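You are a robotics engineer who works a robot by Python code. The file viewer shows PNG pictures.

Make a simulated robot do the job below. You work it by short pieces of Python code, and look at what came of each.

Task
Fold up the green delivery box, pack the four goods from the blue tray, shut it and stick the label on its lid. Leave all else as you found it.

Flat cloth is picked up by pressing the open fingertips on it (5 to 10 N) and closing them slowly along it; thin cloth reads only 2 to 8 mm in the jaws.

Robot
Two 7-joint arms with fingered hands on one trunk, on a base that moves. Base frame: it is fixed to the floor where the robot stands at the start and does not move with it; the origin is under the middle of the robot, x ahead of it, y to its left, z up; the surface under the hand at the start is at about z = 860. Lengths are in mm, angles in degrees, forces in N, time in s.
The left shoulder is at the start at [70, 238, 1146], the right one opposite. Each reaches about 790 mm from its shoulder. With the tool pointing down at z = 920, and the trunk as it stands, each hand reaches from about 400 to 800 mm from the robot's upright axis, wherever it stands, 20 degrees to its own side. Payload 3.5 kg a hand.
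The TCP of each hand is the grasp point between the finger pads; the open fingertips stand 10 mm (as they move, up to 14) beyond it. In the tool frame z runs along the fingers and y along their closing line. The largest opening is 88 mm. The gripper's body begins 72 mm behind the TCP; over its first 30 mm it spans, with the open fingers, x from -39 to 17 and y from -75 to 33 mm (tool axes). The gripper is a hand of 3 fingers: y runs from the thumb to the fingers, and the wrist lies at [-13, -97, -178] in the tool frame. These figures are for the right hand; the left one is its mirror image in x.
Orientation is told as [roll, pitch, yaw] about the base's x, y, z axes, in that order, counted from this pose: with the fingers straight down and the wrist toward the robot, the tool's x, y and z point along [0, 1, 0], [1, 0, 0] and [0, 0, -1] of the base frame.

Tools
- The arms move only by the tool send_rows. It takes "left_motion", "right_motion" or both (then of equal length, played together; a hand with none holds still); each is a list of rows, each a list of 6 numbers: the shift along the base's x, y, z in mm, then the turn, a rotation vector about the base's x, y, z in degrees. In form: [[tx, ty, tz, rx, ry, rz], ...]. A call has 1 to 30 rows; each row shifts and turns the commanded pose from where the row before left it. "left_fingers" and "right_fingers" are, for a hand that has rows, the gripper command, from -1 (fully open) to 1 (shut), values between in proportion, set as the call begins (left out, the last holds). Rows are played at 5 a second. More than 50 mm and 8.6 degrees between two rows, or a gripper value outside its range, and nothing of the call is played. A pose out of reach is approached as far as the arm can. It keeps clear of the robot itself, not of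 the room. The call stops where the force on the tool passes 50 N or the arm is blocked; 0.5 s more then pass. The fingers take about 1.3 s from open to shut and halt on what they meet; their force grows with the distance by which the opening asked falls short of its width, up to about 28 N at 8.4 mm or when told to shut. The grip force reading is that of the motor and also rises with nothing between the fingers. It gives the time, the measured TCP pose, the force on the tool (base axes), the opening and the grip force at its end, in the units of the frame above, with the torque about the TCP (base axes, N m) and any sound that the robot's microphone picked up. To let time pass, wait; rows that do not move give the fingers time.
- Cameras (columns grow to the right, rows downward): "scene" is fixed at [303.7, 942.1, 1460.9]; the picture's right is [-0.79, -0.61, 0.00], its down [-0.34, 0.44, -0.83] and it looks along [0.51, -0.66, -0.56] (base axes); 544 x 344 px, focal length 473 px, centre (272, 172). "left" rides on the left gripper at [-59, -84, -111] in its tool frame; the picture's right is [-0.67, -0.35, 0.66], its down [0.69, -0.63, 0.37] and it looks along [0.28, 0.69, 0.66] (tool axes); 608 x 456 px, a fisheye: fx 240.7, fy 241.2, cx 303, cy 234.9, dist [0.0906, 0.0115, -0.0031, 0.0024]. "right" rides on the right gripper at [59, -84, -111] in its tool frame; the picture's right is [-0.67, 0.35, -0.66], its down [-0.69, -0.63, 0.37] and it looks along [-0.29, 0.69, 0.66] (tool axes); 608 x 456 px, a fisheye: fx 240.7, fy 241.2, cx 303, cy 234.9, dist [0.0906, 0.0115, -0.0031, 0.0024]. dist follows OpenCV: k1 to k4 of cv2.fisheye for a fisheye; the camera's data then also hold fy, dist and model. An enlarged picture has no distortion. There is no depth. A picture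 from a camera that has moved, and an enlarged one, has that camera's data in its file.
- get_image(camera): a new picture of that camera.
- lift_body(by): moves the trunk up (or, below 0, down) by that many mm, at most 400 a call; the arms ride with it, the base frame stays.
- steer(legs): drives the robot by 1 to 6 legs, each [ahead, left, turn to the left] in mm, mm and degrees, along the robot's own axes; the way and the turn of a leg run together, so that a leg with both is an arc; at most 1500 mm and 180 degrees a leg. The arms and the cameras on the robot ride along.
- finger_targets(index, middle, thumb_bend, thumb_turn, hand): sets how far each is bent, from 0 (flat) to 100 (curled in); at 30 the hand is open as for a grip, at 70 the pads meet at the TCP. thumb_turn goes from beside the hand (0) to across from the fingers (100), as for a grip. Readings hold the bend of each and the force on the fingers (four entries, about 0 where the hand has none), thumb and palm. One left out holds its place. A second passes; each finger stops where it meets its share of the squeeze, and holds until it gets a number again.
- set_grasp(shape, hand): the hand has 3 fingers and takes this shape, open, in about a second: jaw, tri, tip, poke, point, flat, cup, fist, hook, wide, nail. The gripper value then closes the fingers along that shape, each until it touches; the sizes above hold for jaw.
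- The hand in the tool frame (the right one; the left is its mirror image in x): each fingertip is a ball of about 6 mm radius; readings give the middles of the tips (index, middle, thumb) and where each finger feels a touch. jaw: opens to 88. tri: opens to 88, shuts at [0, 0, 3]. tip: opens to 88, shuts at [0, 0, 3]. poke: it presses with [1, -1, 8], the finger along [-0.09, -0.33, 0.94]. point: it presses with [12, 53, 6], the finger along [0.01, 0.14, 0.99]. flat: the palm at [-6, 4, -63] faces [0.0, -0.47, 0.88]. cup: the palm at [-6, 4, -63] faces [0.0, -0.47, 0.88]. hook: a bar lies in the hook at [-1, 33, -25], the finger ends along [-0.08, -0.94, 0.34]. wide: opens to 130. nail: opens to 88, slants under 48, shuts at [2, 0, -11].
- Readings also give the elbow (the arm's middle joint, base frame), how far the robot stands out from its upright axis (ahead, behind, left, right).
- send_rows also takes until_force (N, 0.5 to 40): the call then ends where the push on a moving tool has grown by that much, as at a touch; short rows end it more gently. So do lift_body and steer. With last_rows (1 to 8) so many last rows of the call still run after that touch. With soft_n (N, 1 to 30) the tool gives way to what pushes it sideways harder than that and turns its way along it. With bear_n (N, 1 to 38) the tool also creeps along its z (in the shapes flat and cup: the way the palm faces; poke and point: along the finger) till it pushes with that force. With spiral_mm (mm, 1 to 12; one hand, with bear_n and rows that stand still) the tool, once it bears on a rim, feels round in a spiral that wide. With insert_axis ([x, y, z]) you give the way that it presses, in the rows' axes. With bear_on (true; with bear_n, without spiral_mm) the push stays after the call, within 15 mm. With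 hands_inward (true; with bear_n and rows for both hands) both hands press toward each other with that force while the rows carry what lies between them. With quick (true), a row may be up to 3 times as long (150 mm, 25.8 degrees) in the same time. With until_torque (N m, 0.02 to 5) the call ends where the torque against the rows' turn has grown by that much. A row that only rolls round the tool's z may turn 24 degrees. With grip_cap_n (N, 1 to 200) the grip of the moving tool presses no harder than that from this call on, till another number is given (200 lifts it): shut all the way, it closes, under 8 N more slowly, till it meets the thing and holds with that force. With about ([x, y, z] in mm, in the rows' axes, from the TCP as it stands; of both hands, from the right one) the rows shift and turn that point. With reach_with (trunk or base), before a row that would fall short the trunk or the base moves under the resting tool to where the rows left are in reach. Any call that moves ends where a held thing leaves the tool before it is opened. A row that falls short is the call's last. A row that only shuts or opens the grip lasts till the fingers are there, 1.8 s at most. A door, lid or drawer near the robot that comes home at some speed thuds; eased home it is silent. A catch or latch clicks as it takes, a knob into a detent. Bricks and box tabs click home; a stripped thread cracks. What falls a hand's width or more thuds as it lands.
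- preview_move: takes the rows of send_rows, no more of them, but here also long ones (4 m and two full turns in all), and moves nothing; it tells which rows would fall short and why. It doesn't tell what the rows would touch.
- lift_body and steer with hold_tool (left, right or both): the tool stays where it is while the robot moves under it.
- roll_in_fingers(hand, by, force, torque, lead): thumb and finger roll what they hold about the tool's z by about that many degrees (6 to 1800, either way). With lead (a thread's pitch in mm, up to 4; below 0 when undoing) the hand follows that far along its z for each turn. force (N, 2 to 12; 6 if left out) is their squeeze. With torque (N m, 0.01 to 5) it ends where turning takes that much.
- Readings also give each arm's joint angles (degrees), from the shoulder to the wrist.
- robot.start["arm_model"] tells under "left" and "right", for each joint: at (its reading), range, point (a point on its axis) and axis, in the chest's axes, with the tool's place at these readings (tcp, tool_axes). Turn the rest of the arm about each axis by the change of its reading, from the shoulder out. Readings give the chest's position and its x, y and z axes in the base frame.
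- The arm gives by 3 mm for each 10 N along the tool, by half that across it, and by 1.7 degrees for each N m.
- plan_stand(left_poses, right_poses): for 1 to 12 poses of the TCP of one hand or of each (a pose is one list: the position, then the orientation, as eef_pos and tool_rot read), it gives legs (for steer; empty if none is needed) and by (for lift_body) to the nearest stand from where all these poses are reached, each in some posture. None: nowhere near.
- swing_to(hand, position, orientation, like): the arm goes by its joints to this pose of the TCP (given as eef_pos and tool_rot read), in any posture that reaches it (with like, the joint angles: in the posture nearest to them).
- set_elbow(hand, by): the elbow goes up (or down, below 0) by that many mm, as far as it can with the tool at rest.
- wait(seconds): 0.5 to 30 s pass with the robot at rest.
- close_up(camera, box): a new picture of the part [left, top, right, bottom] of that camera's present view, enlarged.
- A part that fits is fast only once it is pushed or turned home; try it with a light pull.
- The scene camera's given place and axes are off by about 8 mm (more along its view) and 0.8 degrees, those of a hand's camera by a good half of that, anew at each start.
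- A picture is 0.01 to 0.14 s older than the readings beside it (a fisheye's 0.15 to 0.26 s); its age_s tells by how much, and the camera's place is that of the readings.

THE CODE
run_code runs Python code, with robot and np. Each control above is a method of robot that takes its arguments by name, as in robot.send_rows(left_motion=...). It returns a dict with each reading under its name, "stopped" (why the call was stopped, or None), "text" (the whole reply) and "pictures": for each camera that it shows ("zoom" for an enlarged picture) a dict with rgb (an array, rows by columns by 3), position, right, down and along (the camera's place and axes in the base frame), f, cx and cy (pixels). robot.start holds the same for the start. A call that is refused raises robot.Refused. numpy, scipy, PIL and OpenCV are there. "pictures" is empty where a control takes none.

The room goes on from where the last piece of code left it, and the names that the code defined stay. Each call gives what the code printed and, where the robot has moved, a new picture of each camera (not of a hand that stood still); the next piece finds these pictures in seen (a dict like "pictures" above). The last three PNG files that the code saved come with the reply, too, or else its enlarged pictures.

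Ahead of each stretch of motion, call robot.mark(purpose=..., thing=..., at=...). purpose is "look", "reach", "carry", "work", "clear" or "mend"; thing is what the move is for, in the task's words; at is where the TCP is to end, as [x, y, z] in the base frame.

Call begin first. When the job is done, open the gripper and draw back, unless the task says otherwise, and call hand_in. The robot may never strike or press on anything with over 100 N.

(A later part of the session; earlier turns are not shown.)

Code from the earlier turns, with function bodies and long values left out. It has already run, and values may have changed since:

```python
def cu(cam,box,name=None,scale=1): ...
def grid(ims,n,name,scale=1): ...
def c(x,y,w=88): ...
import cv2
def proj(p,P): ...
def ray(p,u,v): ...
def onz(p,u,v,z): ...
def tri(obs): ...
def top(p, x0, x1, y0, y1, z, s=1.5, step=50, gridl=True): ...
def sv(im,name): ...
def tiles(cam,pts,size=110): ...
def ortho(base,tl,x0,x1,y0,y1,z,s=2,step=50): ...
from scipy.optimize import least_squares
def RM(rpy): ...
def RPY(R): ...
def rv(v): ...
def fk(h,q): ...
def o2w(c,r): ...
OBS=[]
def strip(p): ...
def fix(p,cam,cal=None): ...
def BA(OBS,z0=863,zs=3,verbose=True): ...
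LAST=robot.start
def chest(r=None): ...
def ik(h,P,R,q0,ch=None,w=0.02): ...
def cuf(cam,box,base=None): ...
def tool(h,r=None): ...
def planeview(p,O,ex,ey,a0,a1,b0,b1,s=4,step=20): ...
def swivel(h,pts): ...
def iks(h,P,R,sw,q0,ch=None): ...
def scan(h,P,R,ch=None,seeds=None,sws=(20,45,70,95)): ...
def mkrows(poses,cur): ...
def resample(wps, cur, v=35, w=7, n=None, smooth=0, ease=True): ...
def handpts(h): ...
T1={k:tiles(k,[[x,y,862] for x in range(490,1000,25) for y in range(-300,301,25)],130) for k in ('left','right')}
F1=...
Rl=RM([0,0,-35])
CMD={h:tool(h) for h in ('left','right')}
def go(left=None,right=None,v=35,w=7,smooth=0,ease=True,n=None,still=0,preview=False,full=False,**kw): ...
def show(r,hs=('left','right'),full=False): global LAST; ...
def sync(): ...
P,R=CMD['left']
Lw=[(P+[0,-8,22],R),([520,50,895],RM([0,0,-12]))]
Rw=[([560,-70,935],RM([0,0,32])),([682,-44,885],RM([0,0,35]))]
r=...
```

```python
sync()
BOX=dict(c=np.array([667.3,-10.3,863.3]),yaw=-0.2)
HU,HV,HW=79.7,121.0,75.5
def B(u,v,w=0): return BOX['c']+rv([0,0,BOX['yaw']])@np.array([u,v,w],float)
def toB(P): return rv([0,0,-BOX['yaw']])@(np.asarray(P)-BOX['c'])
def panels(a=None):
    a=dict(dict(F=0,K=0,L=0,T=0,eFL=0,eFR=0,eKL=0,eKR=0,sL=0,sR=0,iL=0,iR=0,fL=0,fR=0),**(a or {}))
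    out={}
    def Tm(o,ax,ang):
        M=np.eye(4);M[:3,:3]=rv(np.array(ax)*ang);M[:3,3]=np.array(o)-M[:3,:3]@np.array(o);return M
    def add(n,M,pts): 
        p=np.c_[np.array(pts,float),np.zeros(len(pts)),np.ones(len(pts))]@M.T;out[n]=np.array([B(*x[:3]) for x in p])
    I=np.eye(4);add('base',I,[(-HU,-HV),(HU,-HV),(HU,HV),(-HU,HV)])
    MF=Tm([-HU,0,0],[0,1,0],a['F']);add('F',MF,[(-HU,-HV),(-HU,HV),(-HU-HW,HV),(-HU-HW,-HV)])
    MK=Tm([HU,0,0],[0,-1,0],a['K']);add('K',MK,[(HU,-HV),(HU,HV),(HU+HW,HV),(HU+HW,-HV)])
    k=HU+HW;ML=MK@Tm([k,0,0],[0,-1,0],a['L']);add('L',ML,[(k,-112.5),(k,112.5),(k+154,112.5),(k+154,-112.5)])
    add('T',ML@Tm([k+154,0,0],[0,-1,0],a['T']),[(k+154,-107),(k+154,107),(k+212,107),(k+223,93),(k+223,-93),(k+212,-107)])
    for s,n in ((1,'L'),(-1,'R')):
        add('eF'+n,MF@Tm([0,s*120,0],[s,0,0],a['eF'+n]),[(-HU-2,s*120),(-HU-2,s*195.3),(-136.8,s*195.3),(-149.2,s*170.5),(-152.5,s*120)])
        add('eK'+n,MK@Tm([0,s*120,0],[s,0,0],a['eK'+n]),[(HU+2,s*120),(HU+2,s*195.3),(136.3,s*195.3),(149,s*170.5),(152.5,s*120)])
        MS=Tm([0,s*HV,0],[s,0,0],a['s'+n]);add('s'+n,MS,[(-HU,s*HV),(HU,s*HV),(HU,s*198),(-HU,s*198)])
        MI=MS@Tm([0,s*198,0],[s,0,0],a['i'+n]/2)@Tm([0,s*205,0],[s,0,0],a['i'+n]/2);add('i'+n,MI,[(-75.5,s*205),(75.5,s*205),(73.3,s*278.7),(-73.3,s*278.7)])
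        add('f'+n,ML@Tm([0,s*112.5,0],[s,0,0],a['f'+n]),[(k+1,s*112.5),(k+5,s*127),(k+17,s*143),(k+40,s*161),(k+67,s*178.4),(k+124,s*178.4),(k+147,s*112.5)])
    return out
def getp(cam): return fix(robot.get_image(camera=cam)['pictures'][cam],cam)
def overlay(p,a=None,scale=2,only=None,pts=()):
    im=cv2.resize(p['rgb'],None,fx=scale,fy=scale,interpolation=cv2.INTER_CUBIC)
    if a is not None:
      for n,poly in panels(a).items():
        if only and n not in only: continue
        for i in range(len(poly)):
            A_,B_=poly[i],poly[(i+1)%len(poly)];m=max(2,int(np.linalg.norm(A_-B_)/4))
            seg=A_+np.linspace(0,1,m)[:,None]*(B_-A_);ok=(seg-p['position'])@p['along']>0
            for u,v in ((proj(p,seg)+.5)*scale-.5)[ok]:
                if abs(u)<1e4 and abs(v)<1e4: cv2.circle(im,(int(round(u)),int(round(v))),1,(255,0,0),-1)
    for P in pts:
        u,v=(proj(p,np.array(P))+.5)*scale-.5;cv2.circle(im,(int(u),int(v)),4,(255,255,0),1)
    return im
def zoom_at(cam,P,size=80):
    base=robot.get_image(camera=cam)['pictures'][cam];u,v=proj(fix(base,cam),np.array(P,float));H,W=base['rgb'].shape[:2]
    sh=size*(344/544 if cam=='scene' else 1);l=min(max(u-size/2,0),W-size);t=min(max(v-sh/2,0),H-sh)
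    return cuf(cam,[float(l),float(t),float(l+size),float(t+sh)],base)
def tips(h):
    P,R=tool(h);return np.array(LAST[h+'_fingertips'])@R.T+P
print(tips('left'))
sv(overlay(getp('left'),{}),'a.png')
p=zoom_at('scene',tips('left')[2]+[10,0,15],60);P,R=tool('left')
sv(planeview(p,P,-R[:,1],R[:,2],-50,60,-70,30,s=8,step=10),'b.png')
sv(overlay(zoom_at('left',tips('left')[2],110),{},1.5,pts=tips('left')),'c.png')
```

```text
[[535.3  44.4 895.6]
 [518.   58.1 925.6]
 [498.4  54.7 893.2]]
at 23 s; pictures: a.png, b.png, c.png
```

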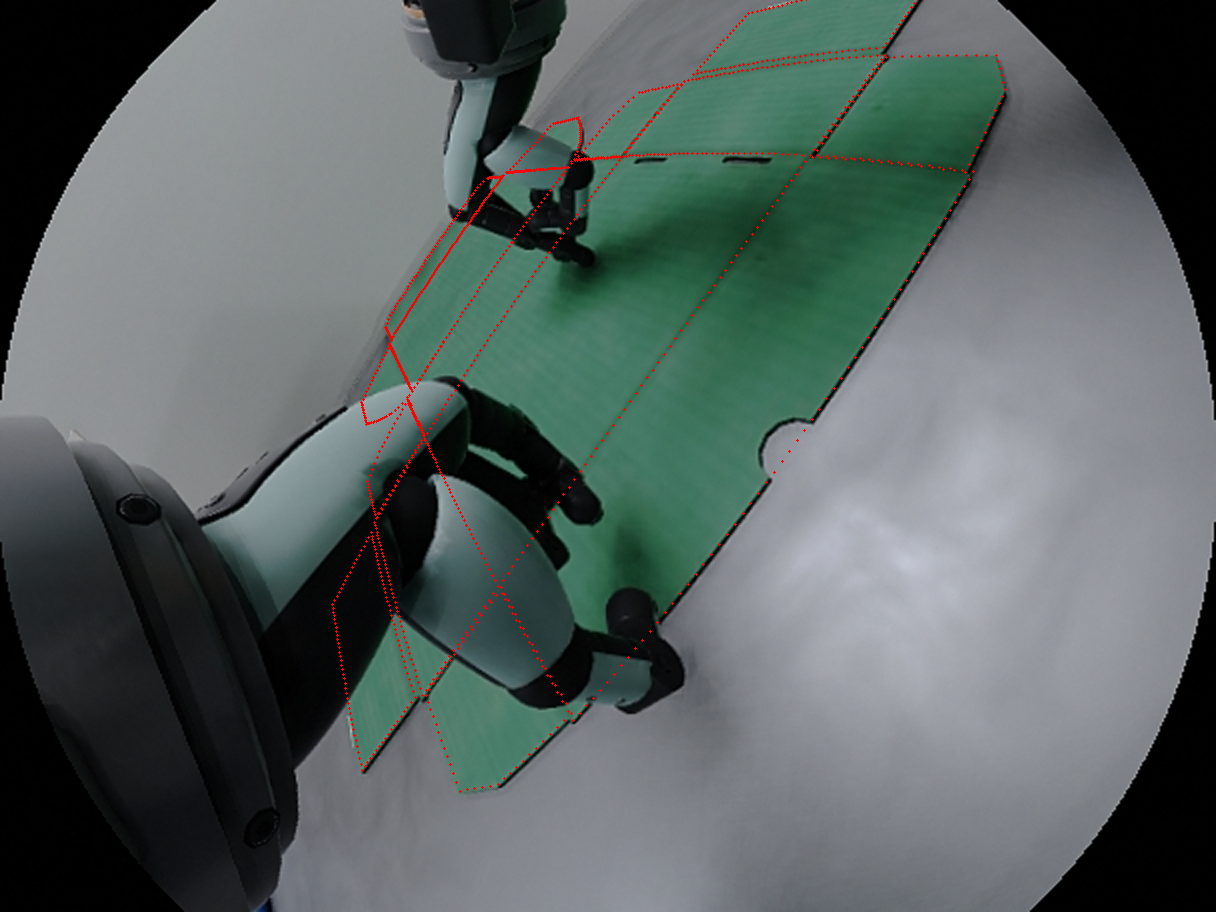

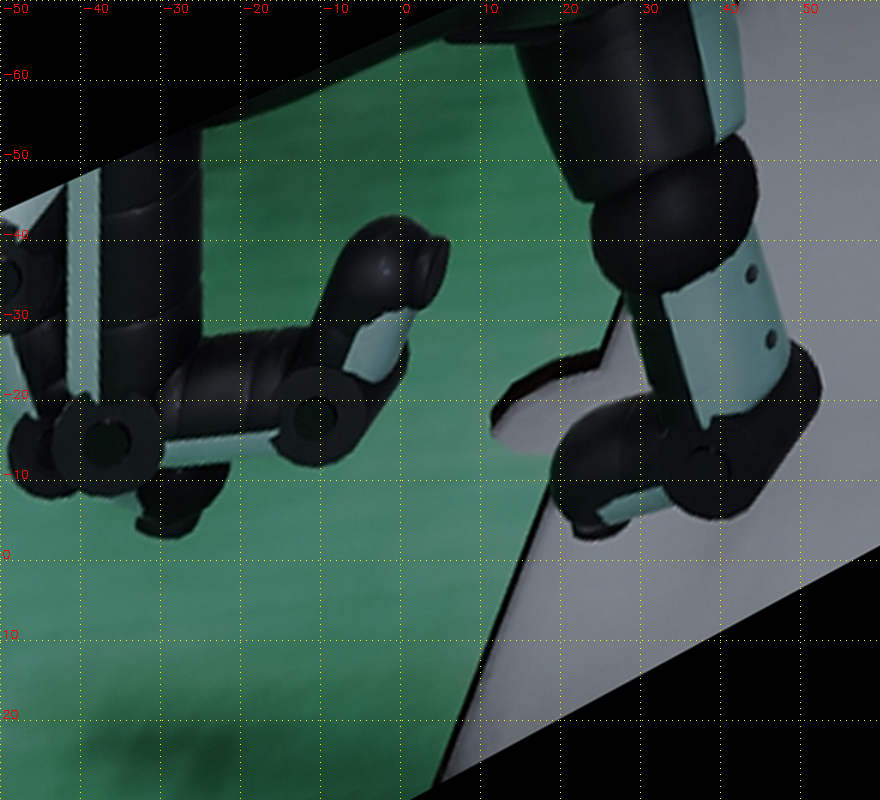

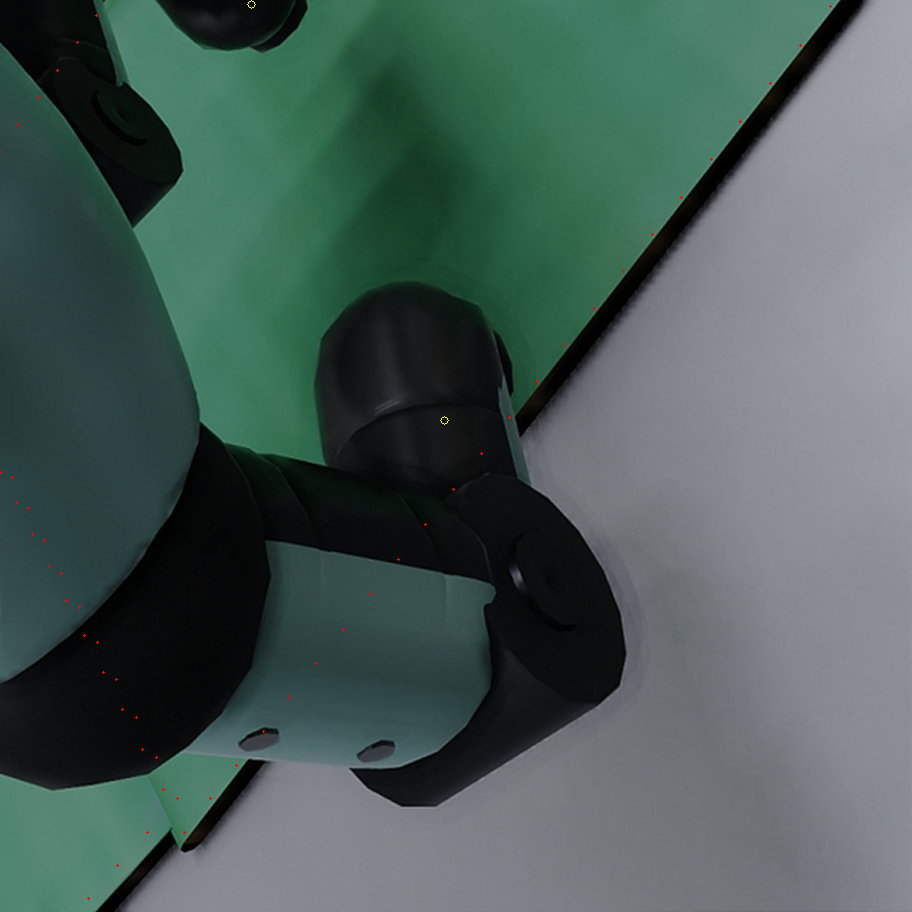

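```python
robot.mark(purpose='work',thing='hold the base of the green delivery box',at=[683,-46,870])
show(robot.send_rows(right_motion=[[0,0,-1.5,0,0,0]]+[[0]*6]*3,bear_n=11,bear_on=True),('right',))
def at(tip,R,off): return (np.asarray(tip,float)-R@np.asarray(off,float),R)
TH=np.array(LAST['left_fingertips'][2]);print(TH)
Rs=RM([0,-7,-8])
robot.mark(purpose='reach',thing='front wall of the green delivery box',at=at([503,54,867],Rs,TH)[0].tolist())
go(left=[at([503,54,873],Rs,TH)],v=12,w=4)
go(left=[at([503,54,862],Rs,TH)],v=2,ease=False,until_force=2.5,full=True);print(tips('left'))
robot.mark(purpose='work',thing='front wall of the green delivery box',at=at([513,54,867],Rs,TH)[0].tolist())
r=show(robot.send_rows(left_motion=[[0]*6]+[[2,0,0,0,0,0]]*5+[[0]*6]*2,bear_n=3),full=True);print(tips('left'))
sv(zoom_at('left',tips('left')[2],110)['rgb'],'a.png');sv(zoom_at('scene',tips('left')[2],60)['rgb'],'b.png')
```

```text
t 23.9 stopped None
  right [682.6, -45.5, 870.9] [0.0, -0.3, 34.8] F [3.2, 1.2, 11.9] w 0.0 gf 0.0 ff [11.3, 0.0, 0.1, 0.0, 0.0, 0.0] touch [[3.6, 1.6, 8.4], None, None]
[ -0.2 -29.1 -11.5]
t 25.5 stopped None
  left [532.9, 50.7, 864.1] [0.0, -7.1, -7.6] F [-0.1, -0.5, -0.1] w 43.7 gf 0.1 ff [0.0, 0.0, 0.0, 0.0, 0.0, 0.0] touch None
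t 27.1 stopped stopped in row 6 (left hand): the force on the tool changed by as much as was asked; the commanded pose now lies on the row's line, as far along as the tool got
  left [532.2, 50.3, 859.2] [0.0, -7.0, -7.6] F [-0.2, 0.1, 0.7] w 44.4 gf 0.1 ff [0.0, 0.1, 0.1, 0.0, 0.7, 0.1] touch [None, None, [1.9, -24.5, -3.7]]
     q [58.3, 34.9, -56.6, 106.6, 50.0, -96.0, 95.4] elbow [311.5, 344.8, 995.8] nail bend [56.0, 93.0, 38.0, 100.0] tips [[-0.5, 28.5, -10.7], [7.7, -3.4, -39.9], [-0.2, -29.1, -11.5]]
   base [0.2, -2.4, 0.1] chest [15.3, -0.2, 1144.4] [-221.0, 233.0]
[[558.9  46.2 873.3]
 [525.1  59.  898.4]
 [502.2  54.1 867.1]]
t 29.2 stopped None
  left [540.2, 51.3, 859.5] [-0.1, -7.0, -7.6] F [-6.2, 0.0, 1.9] w 45.6 gf 0.1 ff [0.0, 0.0, 0.0, 0.0, 6.3, 0.1] touch [None, None, [2.1, -25.7, -5.2]]
     q [58.9, 34.8, -56.4, 104.6, 50.1, -94.3, 93.8] elbow [311.6, 345.7, 996.3] nail bend [56.0, 93.0, 38.0, 100.0] tips [[-0.5, 28.5, -10.7], [7.7, -3.4, -39.9], [-0.1, -30.2, -11.7]]
  right [681.4, -46.9, 873.4] [0.0, -0.6, 34.9] F [-0.5, -0.3, 12.0] w 0.0 gf 0.0 ff [12.5, 0.1, 0.1, 0.0, 0.0, 0.1] touch [[3.2, 9.4, 10.3], None, None]
     q [72.4, 19.3, -38.4, 49.9, 71.3, -68.5, 16.5] elbow [355.8, -251.4, 1042.9] poke bend [66.0, 93.0, 100.0, 100.0] tips [[2.0, 4.4, 4.6], [-6.8, -2.4, -40.2], [4.9, -2.7, -35.3]]
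   base [0.2, -2.4, 0.1] chest [13.4, 0.3, 1144.9] [-221.0, 233.0]
[[566.9  47.3 873.6]
 [533.1  60.1 898.7]
 [509.1  55.4 867.4]]
at 29 s; pictures: scene, left, a.png, b.png
```

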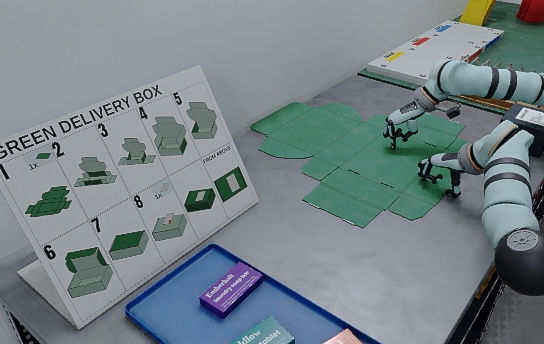

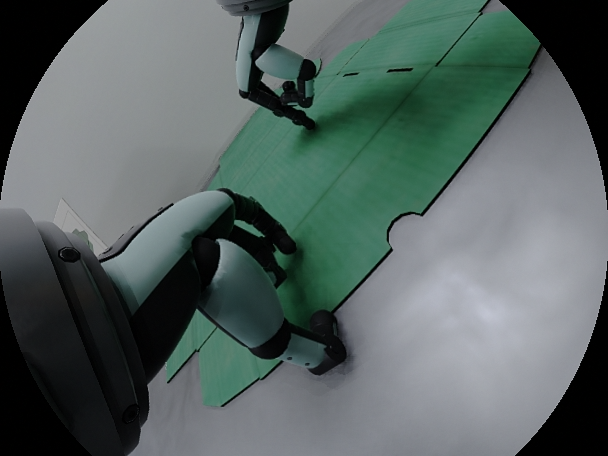

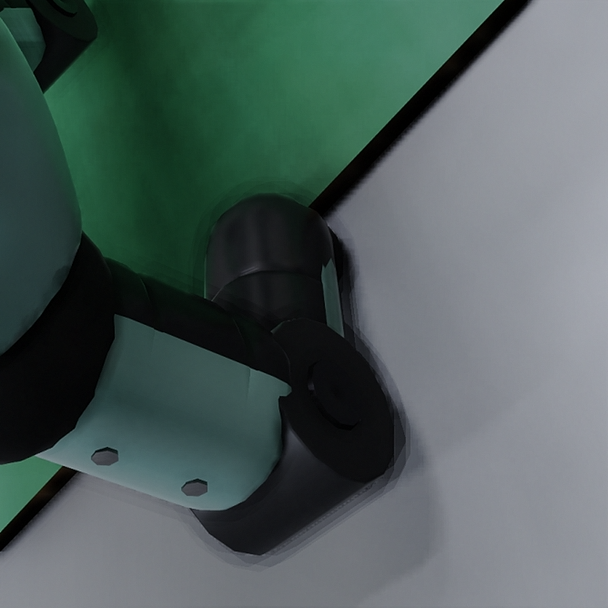

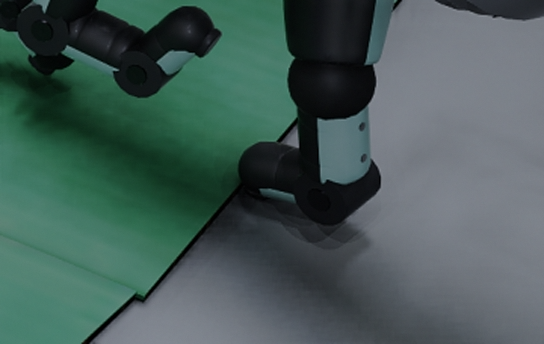

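```python
def arcrows(pts):
    pts=np.array(pts,float);return [list(map(float,d))+[0,0,0] for d in np.diff(pts,axis=0)]
th=np.radians([0,1.5,3.5,6,9,13,17,21,25])
pts=[[75*(1-np.cos(t)),0,75*np.sin(t)] for t in th]
r=show(robot.send_rows(left_motion=arcrows(pts)+[[0]*6]*2),full=True);print(tips('left'))
sv(zoom_at('left',tips('left')[2],110)['rgb'],'a.png');sv(zoom_at('scene',tips('left')[2],60)['rgb'],'b.png')
```

```text
t 31.7 stopped None
  left [550.5, 50.1, 891.5] [0.0, -7.1, -7.6] F [0.1, 0.6, 0.8] w 45.0 gf 0.1 ff [0.0, 0.0, 0.0, 0.1, 0.1, 0.0] touch None
     q [61.9, 35.0, -53.7, 105.2, 55.1, -98.1, 93.6] elbow [322.8, 342.7, 1008.4] nail bend [56.0, 93.0, 38.0, 100.0] tips [[-0.5, 28.5, -10.7], [7.7, -3.4, -39.9], [0.1, -29.1, -11.3]]
  right [683.7, -46.0, 872.4] [-0.1, -0.6, 34.9] F [4.0, -0.1, 11.2] w 0.0 gf 0.1 ff [11.1, 0.1, 0.0, 0.0, 0.0, 0.0] touch [[3.5, 6.4, 8.3], None, None]
     q [72.3, 19.4, -38.4, 50.3, 71.1, -68.7, 17.0] elbow [355.8, -251.4, 1042.9] poke bend [68.0, 93.0, 100.0, 100.0] tips [[1.4, 2.9, 2.9], [-6.8, -2.4, -40.2], [4.9, -2.7, -35.3]]
   base [0.2, -2.4, 0.1] chest [17.7, 0.9, 1144.2] [-221.0, 233.0]
[[577.2  46.  905.6]
 [543.3  58.8 930.7]
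 [520.5  54.2 899.1]]
at 32 s; pictures: scene, left, a.png, b.png
```

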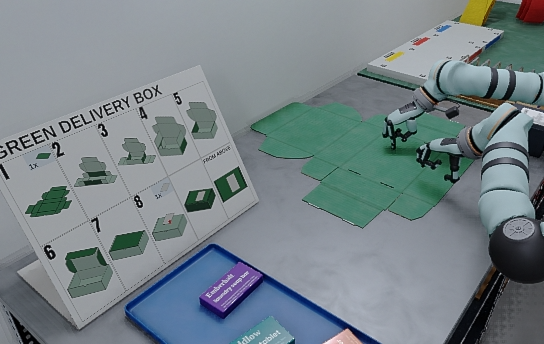

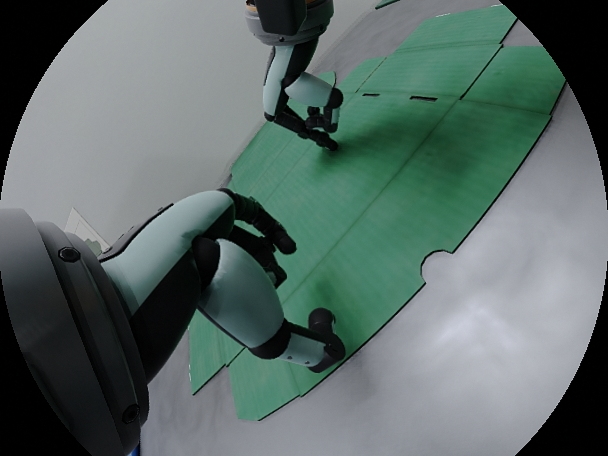

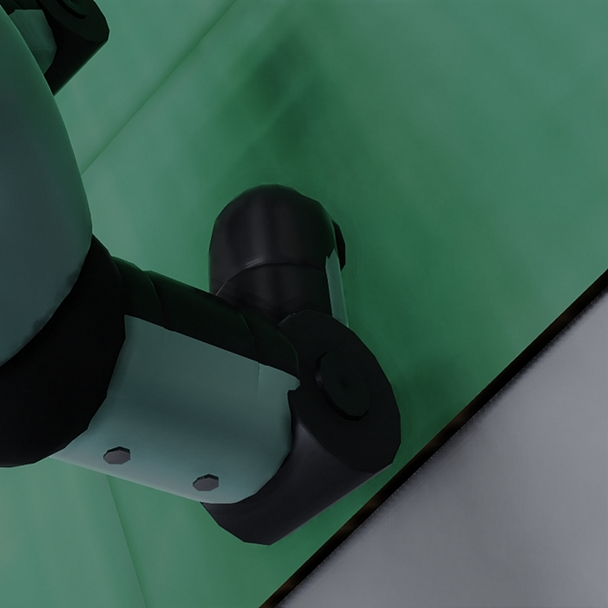

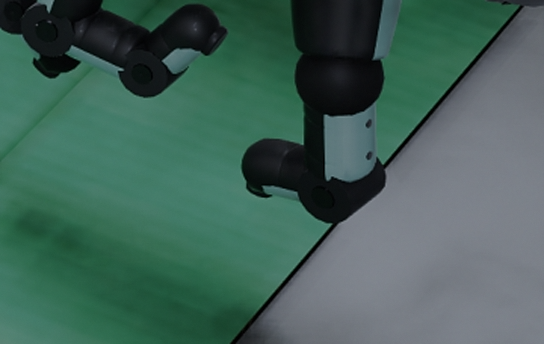

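```python
sync()
robot.mark(purpose='mend',thing='green delivery box',at=[680,-40,862])
P,R=CMD['right']
go(right=[([680,-40,895],RM([0,0,38]))],v=15)
r=show(robot.set_grasp(shape='wide',hand='right'),('right',),True);print(tips('right'))
sv(overlay(getp('left'),{}),'a.png')
```

```text
t 32.6 stopped None
  right [678.8, -41.1, 890.4] [0.1, 0.8, 38.0] F [0.2, 0.0, 0.0] w 0.0 gf 0.1 ff [0.0, 0.0, 0.0, 0.1, 0.0, 0.1] touch None
t 33.5 stopped None
  right [679.1, -41.1, 890.0] [0.1, 0.8, 38.0] F [0.4, -1.0, 0.7] w 123.8 gf 0.0 ff [0.0, 0.0, 0.1, 0.0, 0.1, 0.1] touch None
     q [74.0, 19.6, -37.6, 50.8, 74.7, -73.0, 15.4] elbow [358.4, -250.9, 1046.8] wide bend [15.0, 18.0, 3.0, 100.0] tips [[4.3, 68.1, -8.5], [-8.6, 67.8, -9.9], [-0.6, -66.9, -8.7]]
   base [0.2, -2.4, 0.1] chest [18.0, -0.2, 1143.3] [-221.0, 233.0]
[[730.2   4.3 897.6]
 [737.9  -6.1 898.9]
 [626.9 -82.7 899.6]]
at 34 s; pictures: scene, right, a.png
```

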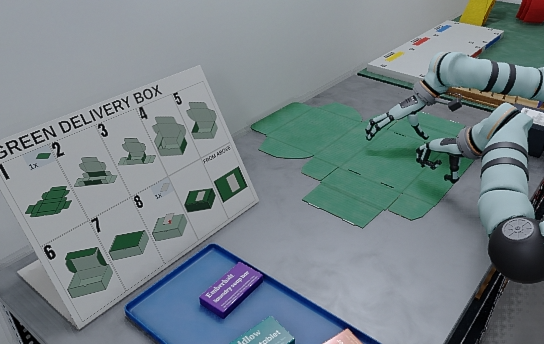

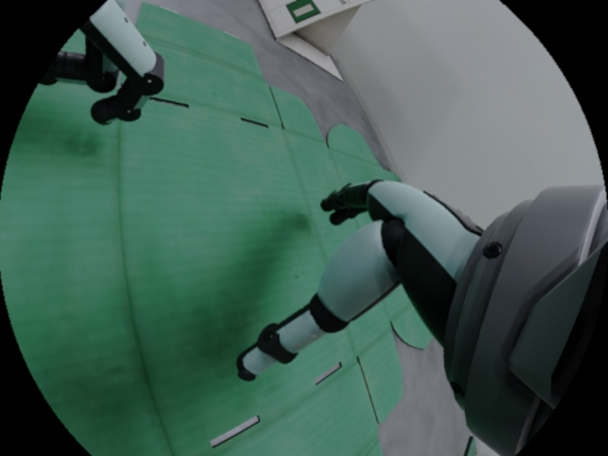

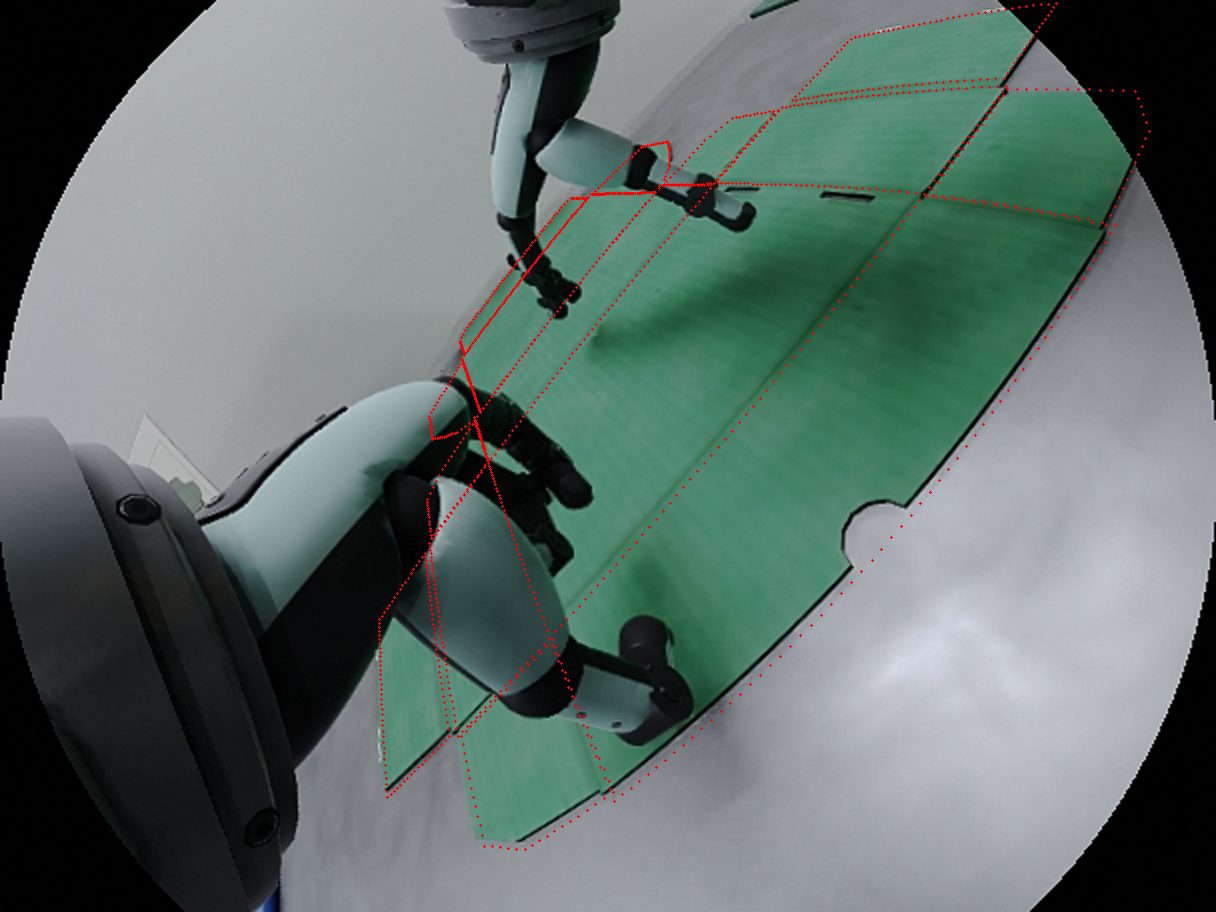

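```python
sync()
robot.mark(purpose='carry',thing='green delivery box',at=[660,-10,861])
Rr=RM([0,0,38])
go(right=[([680,-40,868],Rr)],v=15)
go(right=[([680,-40,852],Rr)],v=3,ease=False,until_force=3)
r=show(robot.send_rows(right_motion=[[0,0,-1.5,0,0,0]]+[[0]*6]*3+[[-3,5,0,0,0,0],[-5,8,0,0,0,0],[-5,8,0,0,0,0],[-5,8,0,0,0,0]],bear_n=8,bear_on=True),full=True)
sv(overlay(getp('left'),{}),'a.png')
```

```text
t 34.6 stopped None
  right [680.0, -39.1, 866.5] [0.2, -0.2, 38.0] F [-0.5, -0.3, -0.3] w 129.5 gf 0.1 ff [0.0, 0.1, 0.1, 0.0, 0.1, 0.1] touch None
t 36.3 stopped stopped in row 6 (right hand): the force on the tool changed by as much as was asked; the commanded pose now lies on the row's line, as far along as the tool got
  right [679.6, -40.9, 855.8] [0.1, -0.4, 38.0] F [-0.7, -0.4, 1.2] w 129.5 gf 0.1 ff [0.0, 0.9, 0.0, 0.0, 0.2, 0.0] touch [None, [-8.0, 73.8, -6.6], None]
t 38.4 stopped None
  left [550.6, 49.8, 891.3] [0.0, -7.0, -7.6] F [-0.1, -0.2, -0.4] w 45.0 gf 0.0 ff [0.0, 0.0, 0.0, 0.1, 0.1, 0.0] touch None
     q [61.8, 35.0, -53.7, 105.2, 55.1, -98.1, 93.6] elbow [322.9, 337.7, 1013.7] nail bend [56.0, 93.0, 38.0, 100.0] tips [[-0.5, 28.5, -10.7], [7.7, -3.4, -39.9], [-1.0, -28.7, -11.2]]
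  right [662.6, -11.8, 856.3] [0.1, -0.8, 37.8] F [2.1, -2.3, 8.6] w 129.7 gf 0.0 ff [0.1, 5.5, 0.0, 0.1, 2.1, 0.0] touch [None, [-9.0, 75.9, -4.9], [-0.5, -70.9, -7.5]]
     q [70.2, 16.7, -39.6, 53.6, 68.4, -67.9, 18.4] elbow [347.9, -243.4, 1024.5] wide bend [13.0, 14.0, 0.0, 100.0] tips [[5.3, 70.4, -12.1], [-9.4, 71.7, -11.5], [-0.8, -71.4, -14.2]]
   base [0.2, -2.4, 0.1] chest [16.7, 0.3, 1144.4] [-221.0, 233.0]
at 38 s; pictures: scene, right, a.png
```

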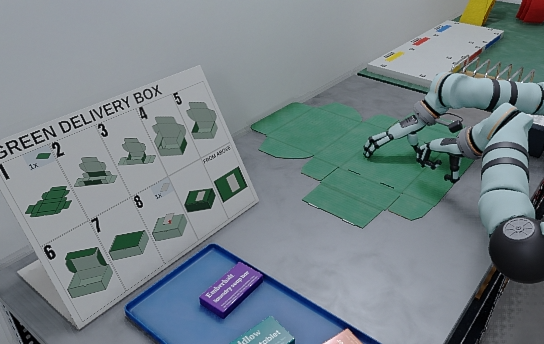

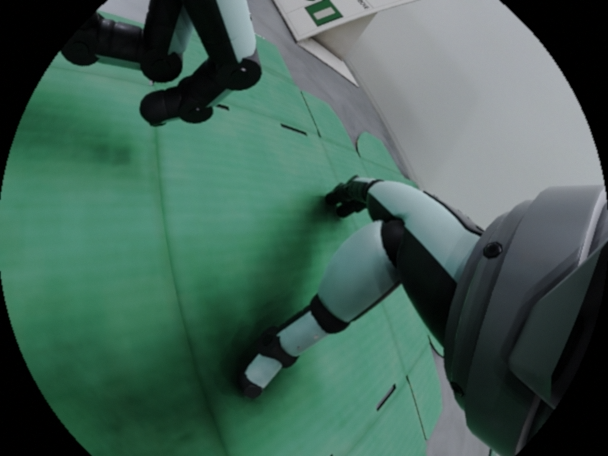

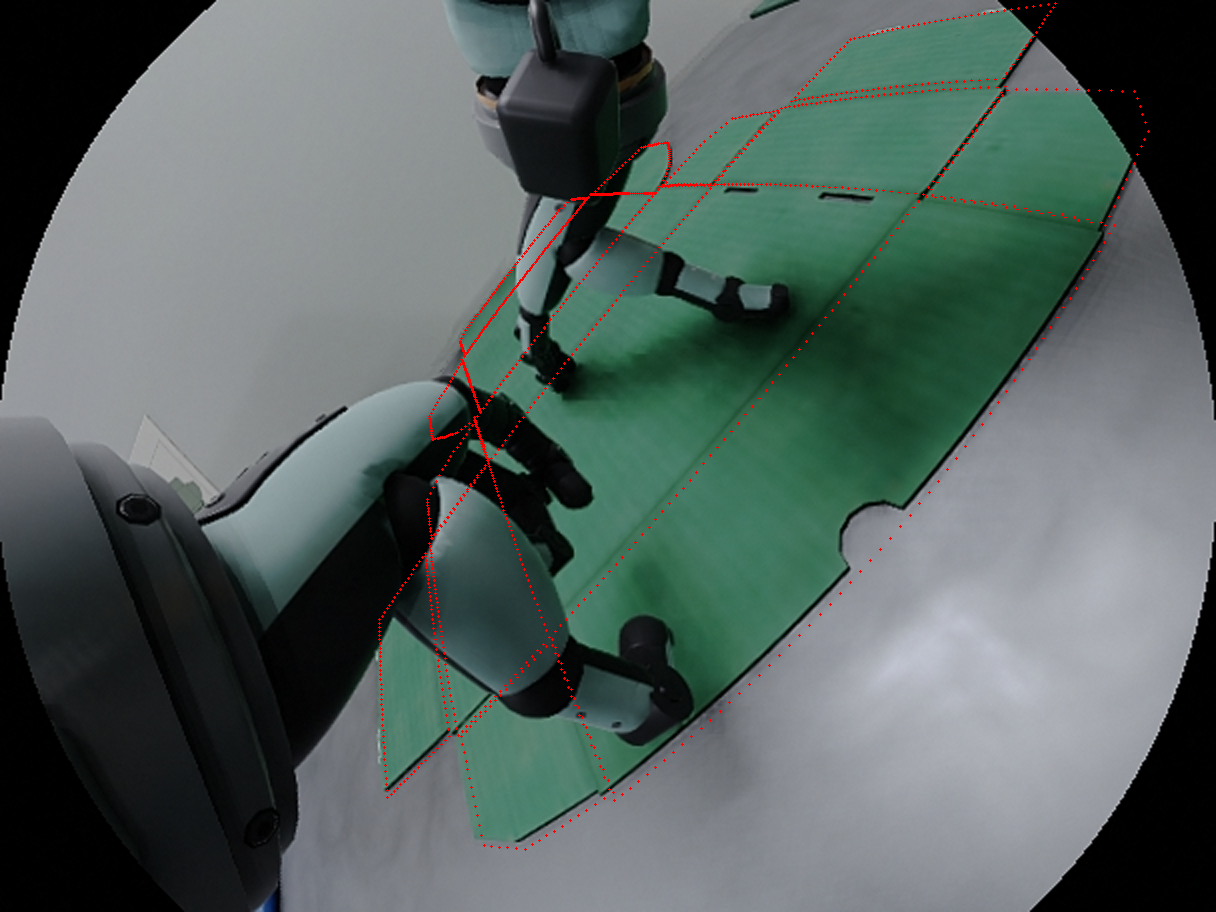

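```python
sync();t=tips('right');print(t)
grid([zoom_at('scene',t[1]+[0,0,10],40)['rgb'],zoom_at('left',t[1],60)['rgb'],zoom_at('left',t[2],70)['rgb'],zoom_at('right',t[2],70)['rgb']],2,'a.png',1.1)
r=robot.wait(seconds=1);show(r,('right',));print(r['right_torque'])
```

```text
[[714.9  35.4 869.4]
 [724.9  24.6 868.8]
 [606.5 -56.3 869.5]]
t 39.4 stopped None
  right [662.2, -11.1, 856.4] [0.1, -0.9, 37.8] F [1.3, -2.1, 8.0] w 129.6 gf 0.1 ff [0.1, 6.4, 0.0, 0.0, 1.6, 0.0] touch [None, [-8.6, 74.8, -6.0], [0.3, -70.8, -8.3]]
[0.2, -0.31, -0.13]
at 39 s; pictures: scene, a.png
```

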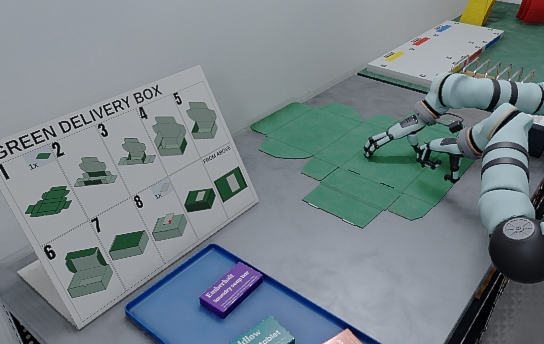

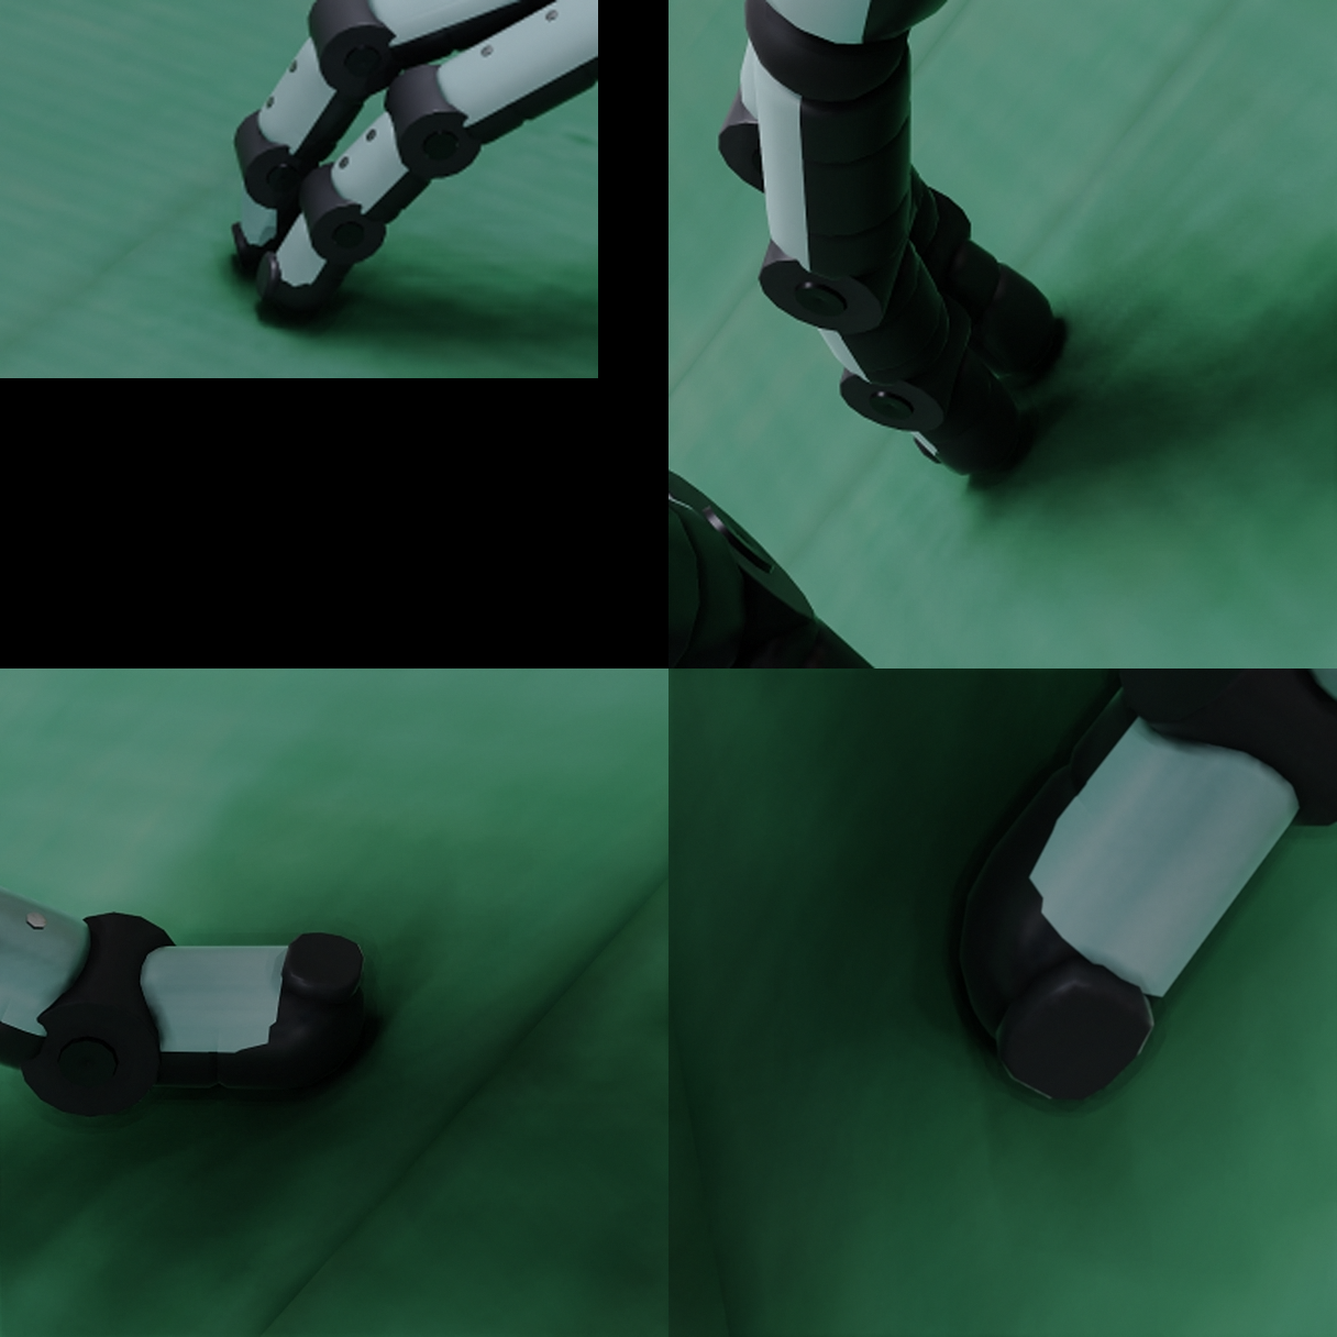

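```python
def gmask(rgb):
    f=cv2.GaussianBlur(rgb.astype(np.float32),(0,0),.7);r,g,b=f[...,0],f[...,1],f[...,2]
    return ((g-r)/(g+12)>.17)&((g-b)/(g+12)>.09)&(g>45)
from scipy import ndimage as ndi
def outline(a,edges):
    pn=panels(a);out=[]
    for n,idx in edges:
        poly=pn[n]
        for i in idx:
            A_,B_=poly[i],poly[(i+1)%len(poly)];m=max(2,int(np.linalg.norm(A_-B_)/8))
            out+=list(A_+np.linspace(.12,.88,m)[:,None]*(B_-A_))
    return np.array(out)
FLAT=[('F',[2]),('eFL',[1,2,3]),('eFR',[1,2,3]),('eKL',[1,2,3]),('eKR',[1,2,3]),('iL',[1,2,3]),('iR',[1,2,3])]
def fitpose(ps,a={},edges=FLAT,free=()):
    sd=[]
    for p in ps:
        m=gmask(p['rgb']);sd.append(ndi.distance_transform_edt(~m)-ndi.distance_transform_edt(m)+np.where(m,.5,-.5))
    def res(x,cap):
        BOX['c'][:2]=x[:2];BOX['yaw']=x[2];aa=dict(a,**dict(zip(free,x[3:])));X=outline(aa,edges);o=[]
        for p,d in zip(ps,sd):
            uv=proj(p,X);H,W=d.shape;ok=(uv[:,0]>2)&(uv[:,0]<W-3)&(uv[:,1]>2)&(uv[:,1]<H-3)
            o.append(np.where(ok,ndi.map_coordinates(d,[uv[:,1],uv[:,0]],order=1,mode='nearest'),0))
        return np.concatenate(o)
    x=np.r_[BOX['c'][:2],BOX['yaw'],[a.get(k,0) for k in free]]
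    for cap in (5,2,.8):
        x=least_squares(res,x,args=(cap,),loss='cauchy',f_scale=cap,diff_step=None,x_scale=1).x
    rr=res(x,1);print('pose',np.round(x,2).tolist(),'inliers',int(((abs(rr)<1)&(rr!=0)).sum()),'of',int((rr!=0).sum()))
    return x
pl=getp('left');ps=getp('scene')
fitpose([ps]);fitpose([pl]);fitpose([pl,ps])
sv(overlay(pl,{}),'a.png');print(B(-155.2,65))
```

```text
pose [670.03, -9.11, -0.79] inliers 95 of 162
pose [670.14, -7.72, -0.81] inliers 108 of 162
pose [670.1, -7.94, -0.8] inliers 211 of 324
[515.8  59.2 863.3]
at 39 s; pictures: a.png
```

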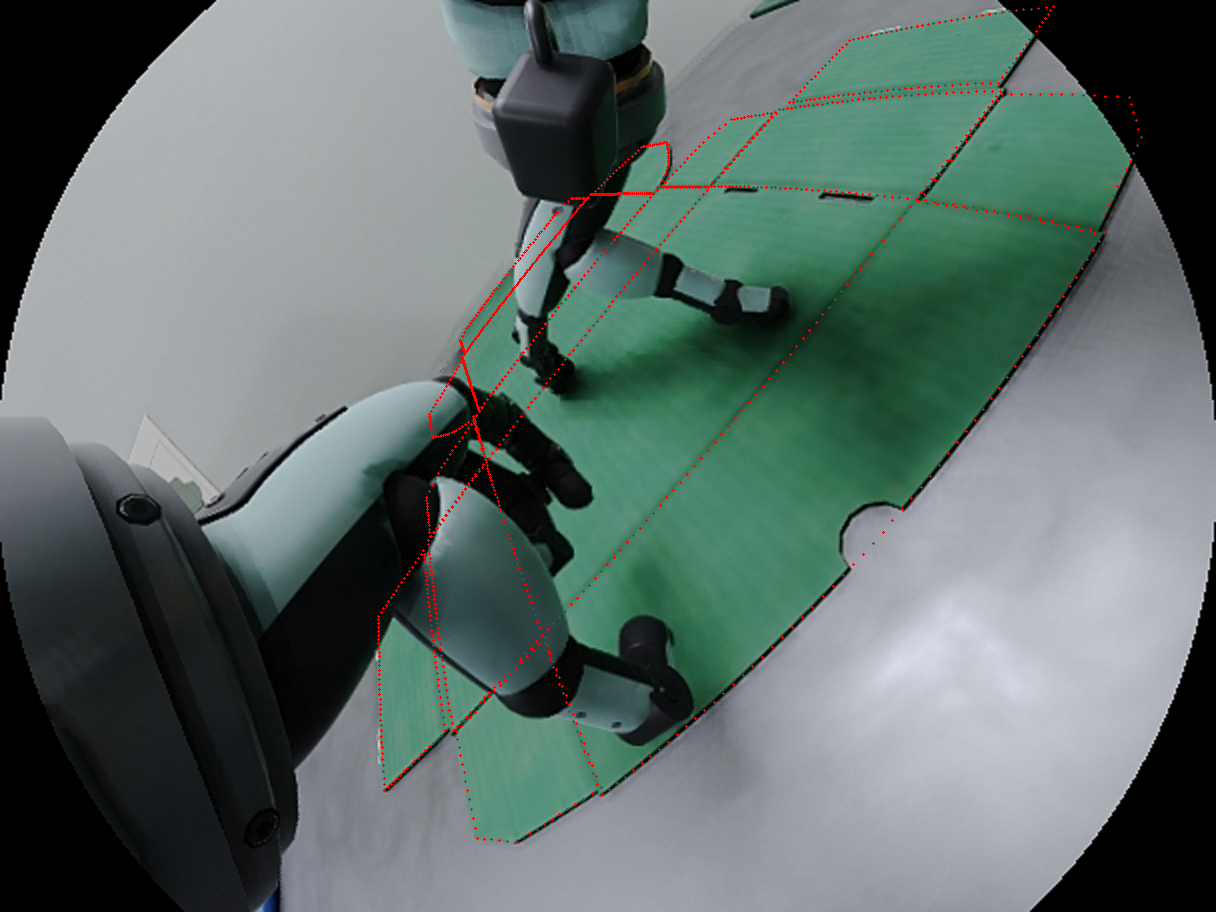

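```python
robot.mark(purpose='work',thing='hold the base of the green delivery box',at=[662,-11,853])
show(robot.send_rows(right_motion=[[0,0,-2,0,0,0],[0,0,-2,0,0,0]]+[[0]*6]*3,bear_n=24,bear_on=True),('right',),True)
sync();TH=np.array([0,-29.1,-11.4])
Rs=RM([0,-12,-3])
robot.mark(purpose='mend',thing='front wall of the green delivery box',at=at([508,62,867],Rs,TH)[0].tolist())
go(left=[at([508,60,885],Rs,TH),at([505,62,873],Rs,TH)],v=14,w=4)
go(left=[at([505,62,862],Rs,TH)],v=2,ease=False,until_force=2.5);print(tips('left'))
r=show(robot.send_rows(left_motion=[[1.5,0,-.05,0,0,0]]*9,until_force=11),full=True);print(tips('left'))
sv(zoom_at('left',tips('left')[2],110)['rgb'],'a.png');sv(zoom_at('scene',tips('left')[2],40)['rgb'],'b.png')
fitpose([getp('left'),getp('scene')])
```

```text
t 40.6 stopped None
  right [663.1, -11.3, 855.1] [-0.1, -1.1, 37.8] F [1.4, -2.8, 23.9] w 129.7 gf 0.0 ff [0.1, 13.2, 0.0, 0.0, 11.8, 0.0] touch [None, [-8.0, 75.0, -8.1], [0.1, -71.7, -10.3]]
     q [70.3, 16.3, -39.6, 52.4, 68.1, -66.9, 17.5] elbow [350.0, -238.7, 1026.4] wide bend [13.0, 15.0, 0.0, 100.0] tips [[5.3, 70.4, -12.1], [-9.2, 71.9, -12.2], [0.1, -70.3, -12.6]]
   base [0.2, -2.4, 0.1] chest [13.8, 0.3, 1143.9] [-221.0, 233.0]
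t 42.4 stopped None
  left [536.9, 61.4, 868.3] [0.1, -12.2, -3.3] F [-0.3, -0.2, 1.0] w 45.0 gf 0.1 ff [0.0, 0.0, 0.0, 0.1, 0.0, 0.1] touch None
t 44.0 stopped stopped in row 5 (left hand): the force on the tool changed by as much as was asked; the commanded pose now lies on the row's line, as far along as the tool got
  left [537.0, 60.3, 861.6] [0.1, -12.1, -3.3] F [-0.4, -0.3, 0.8] w 45.0 gf 0.0 ff [0.0, 0.1, 0.0, 0.0, 0.5, 0.0] touch [None, None, [3.2, -32.6, -5.1]]
[[562.6  58.3 878. ]
 [525.8  68.6 899.9]
 [506.6  61.  866.5]]
t 45.7 stopped stopped in row 6 (left hand): the force on the tool changed by as much as was asked; the commanded pose now lies on the row's line, as far along as the tool got
  left [541.1, 60.8, 862.6] [0.1, -12.1, -3.3] F [-9.1, 1.4, 0.6] w 45.7 gf 0.0 ff [0.0, 0.1, 0.0, 0.1, 9.1, 0.1] touch [None, None, [1.7, -27.0, -4.0]]
     q [56.4, 34.6, -56.2, 107.0, 43.2, -97.5, 99.6] elbow [305.9, 343.5, 987.3] nail bend [56.0, 93.0, 38.0, 100.0] tips [[-0.5, 28.5, -10.7], [7.7, -3.4, -39.9], [-0.2, -30.7, -11.1]]
  right [662.6, -10.8, 855.6] [0.0, -1.3, 37.9] F [3.0, -2.8, 22.7] w 129.6 gf 0.0 ff [0.0, 13.0, 0.1, 0.0, 9.8, 0.0] touch [None, [-7.7, 74.5, -6.2], [0.1, -70.6, -9.1]]
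     q [70.4, 16.2, -39.6, 52.1, 68.1, -66.7, 17.2] elbow [351.6, -237.2, 1026.7] wide bend [13.0, 15.0, 0.0, 100.0] tips [[5.3, 70.4, -12.1], [-9.9, 70.9, -10.6], [0.1, -70.3, -12.6]]
   base [0.2, -2.4, 0.1] chest [13.1, -0.5, 1143.7] [-222.0, 233.0]
[[566.7  58.8 879. ]
 [529.9  69.1 900.9]
 [508.8  62.4 867. ]]
pose [668.13, -8.54, -0.78] inliers 125 of 297
at 46 s; pictures: scene, left, a.png, b.png
```

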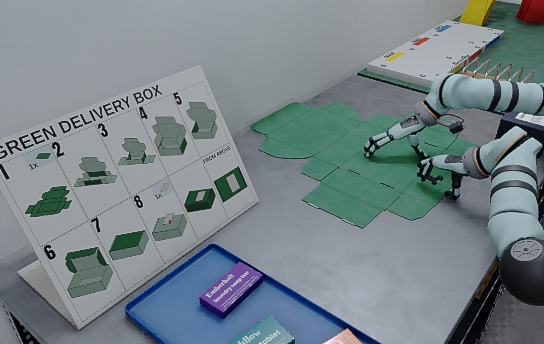

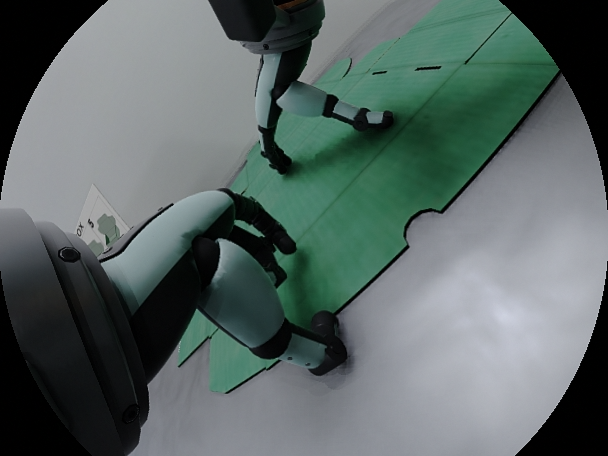

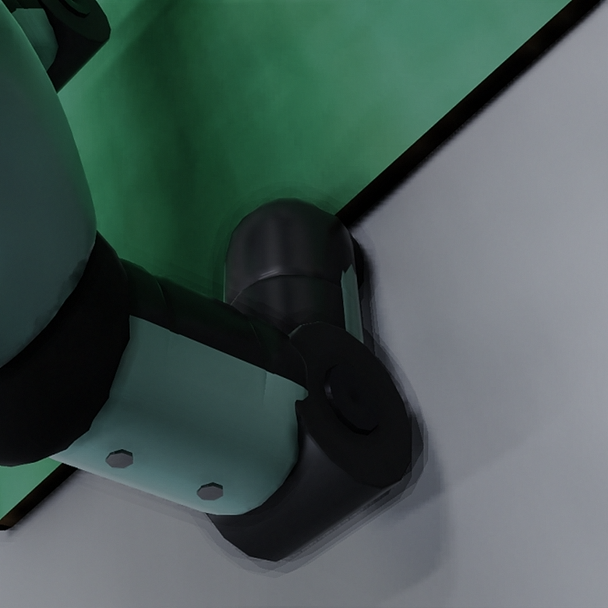

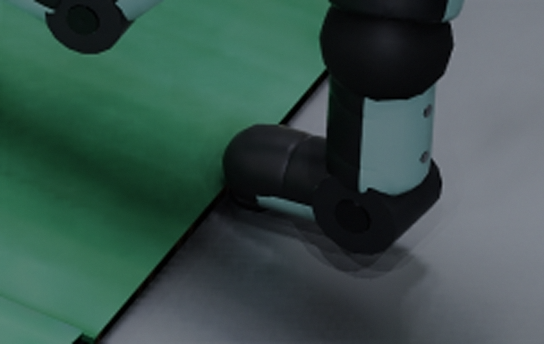

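```python
robot.mark(purpose='work',thing='front wall of the green delivery box',at=[545,61,875])
th=np.radians([0,.5,1.2,2.2,3.4,4.8,6.4,8,10])
pts=[[75*(1-np.cos(t))+min(i,2)*.4,0,75*np.sin(t)] for i,t in enumerate(th)]
r=show(robot.send_rows(left_motion=arcrows(pts)),full=False);print(tips('left'),r['left_torque'])
sv(zoom_at('left',tips('left')[2],110)['rgb'],'a.png');sv(zoom_at('scene',tips('left')[2],40)['rgb'],'b.png')
```

```text
t 47.7 stopped None
  left [541.8, 61.8, 874.0] [0.1, -12.1, -3.4] F [-9.8, 1.8, -2.6] w 44.7 gf 0.0 ff [0.0, 0.1, 0.0, 0.1, 10.0, 0.0] touch [None, None, [1.4, -26.2, -4.4]]
  right [662.8, -9.9, 855.5] [-0.2, -1.3, 37.8] F [3.8, -2.3, 22.0] w 129.6 gf 0.1 ff [0.1, 13.5, 0.0, 0.1, 9.6, 0.0] touch [None, [-8.5, 73.6, -6.3], [-0.6, -70.6, -9.5]]
[[567.3  59.8 890.4]
 [530.6  70.1 912.3]
 [511.5  63.7 879.9]] [0.0, -0.03, -0.03]
at 48 s; pictures: scene, left, a.png, b.png
```

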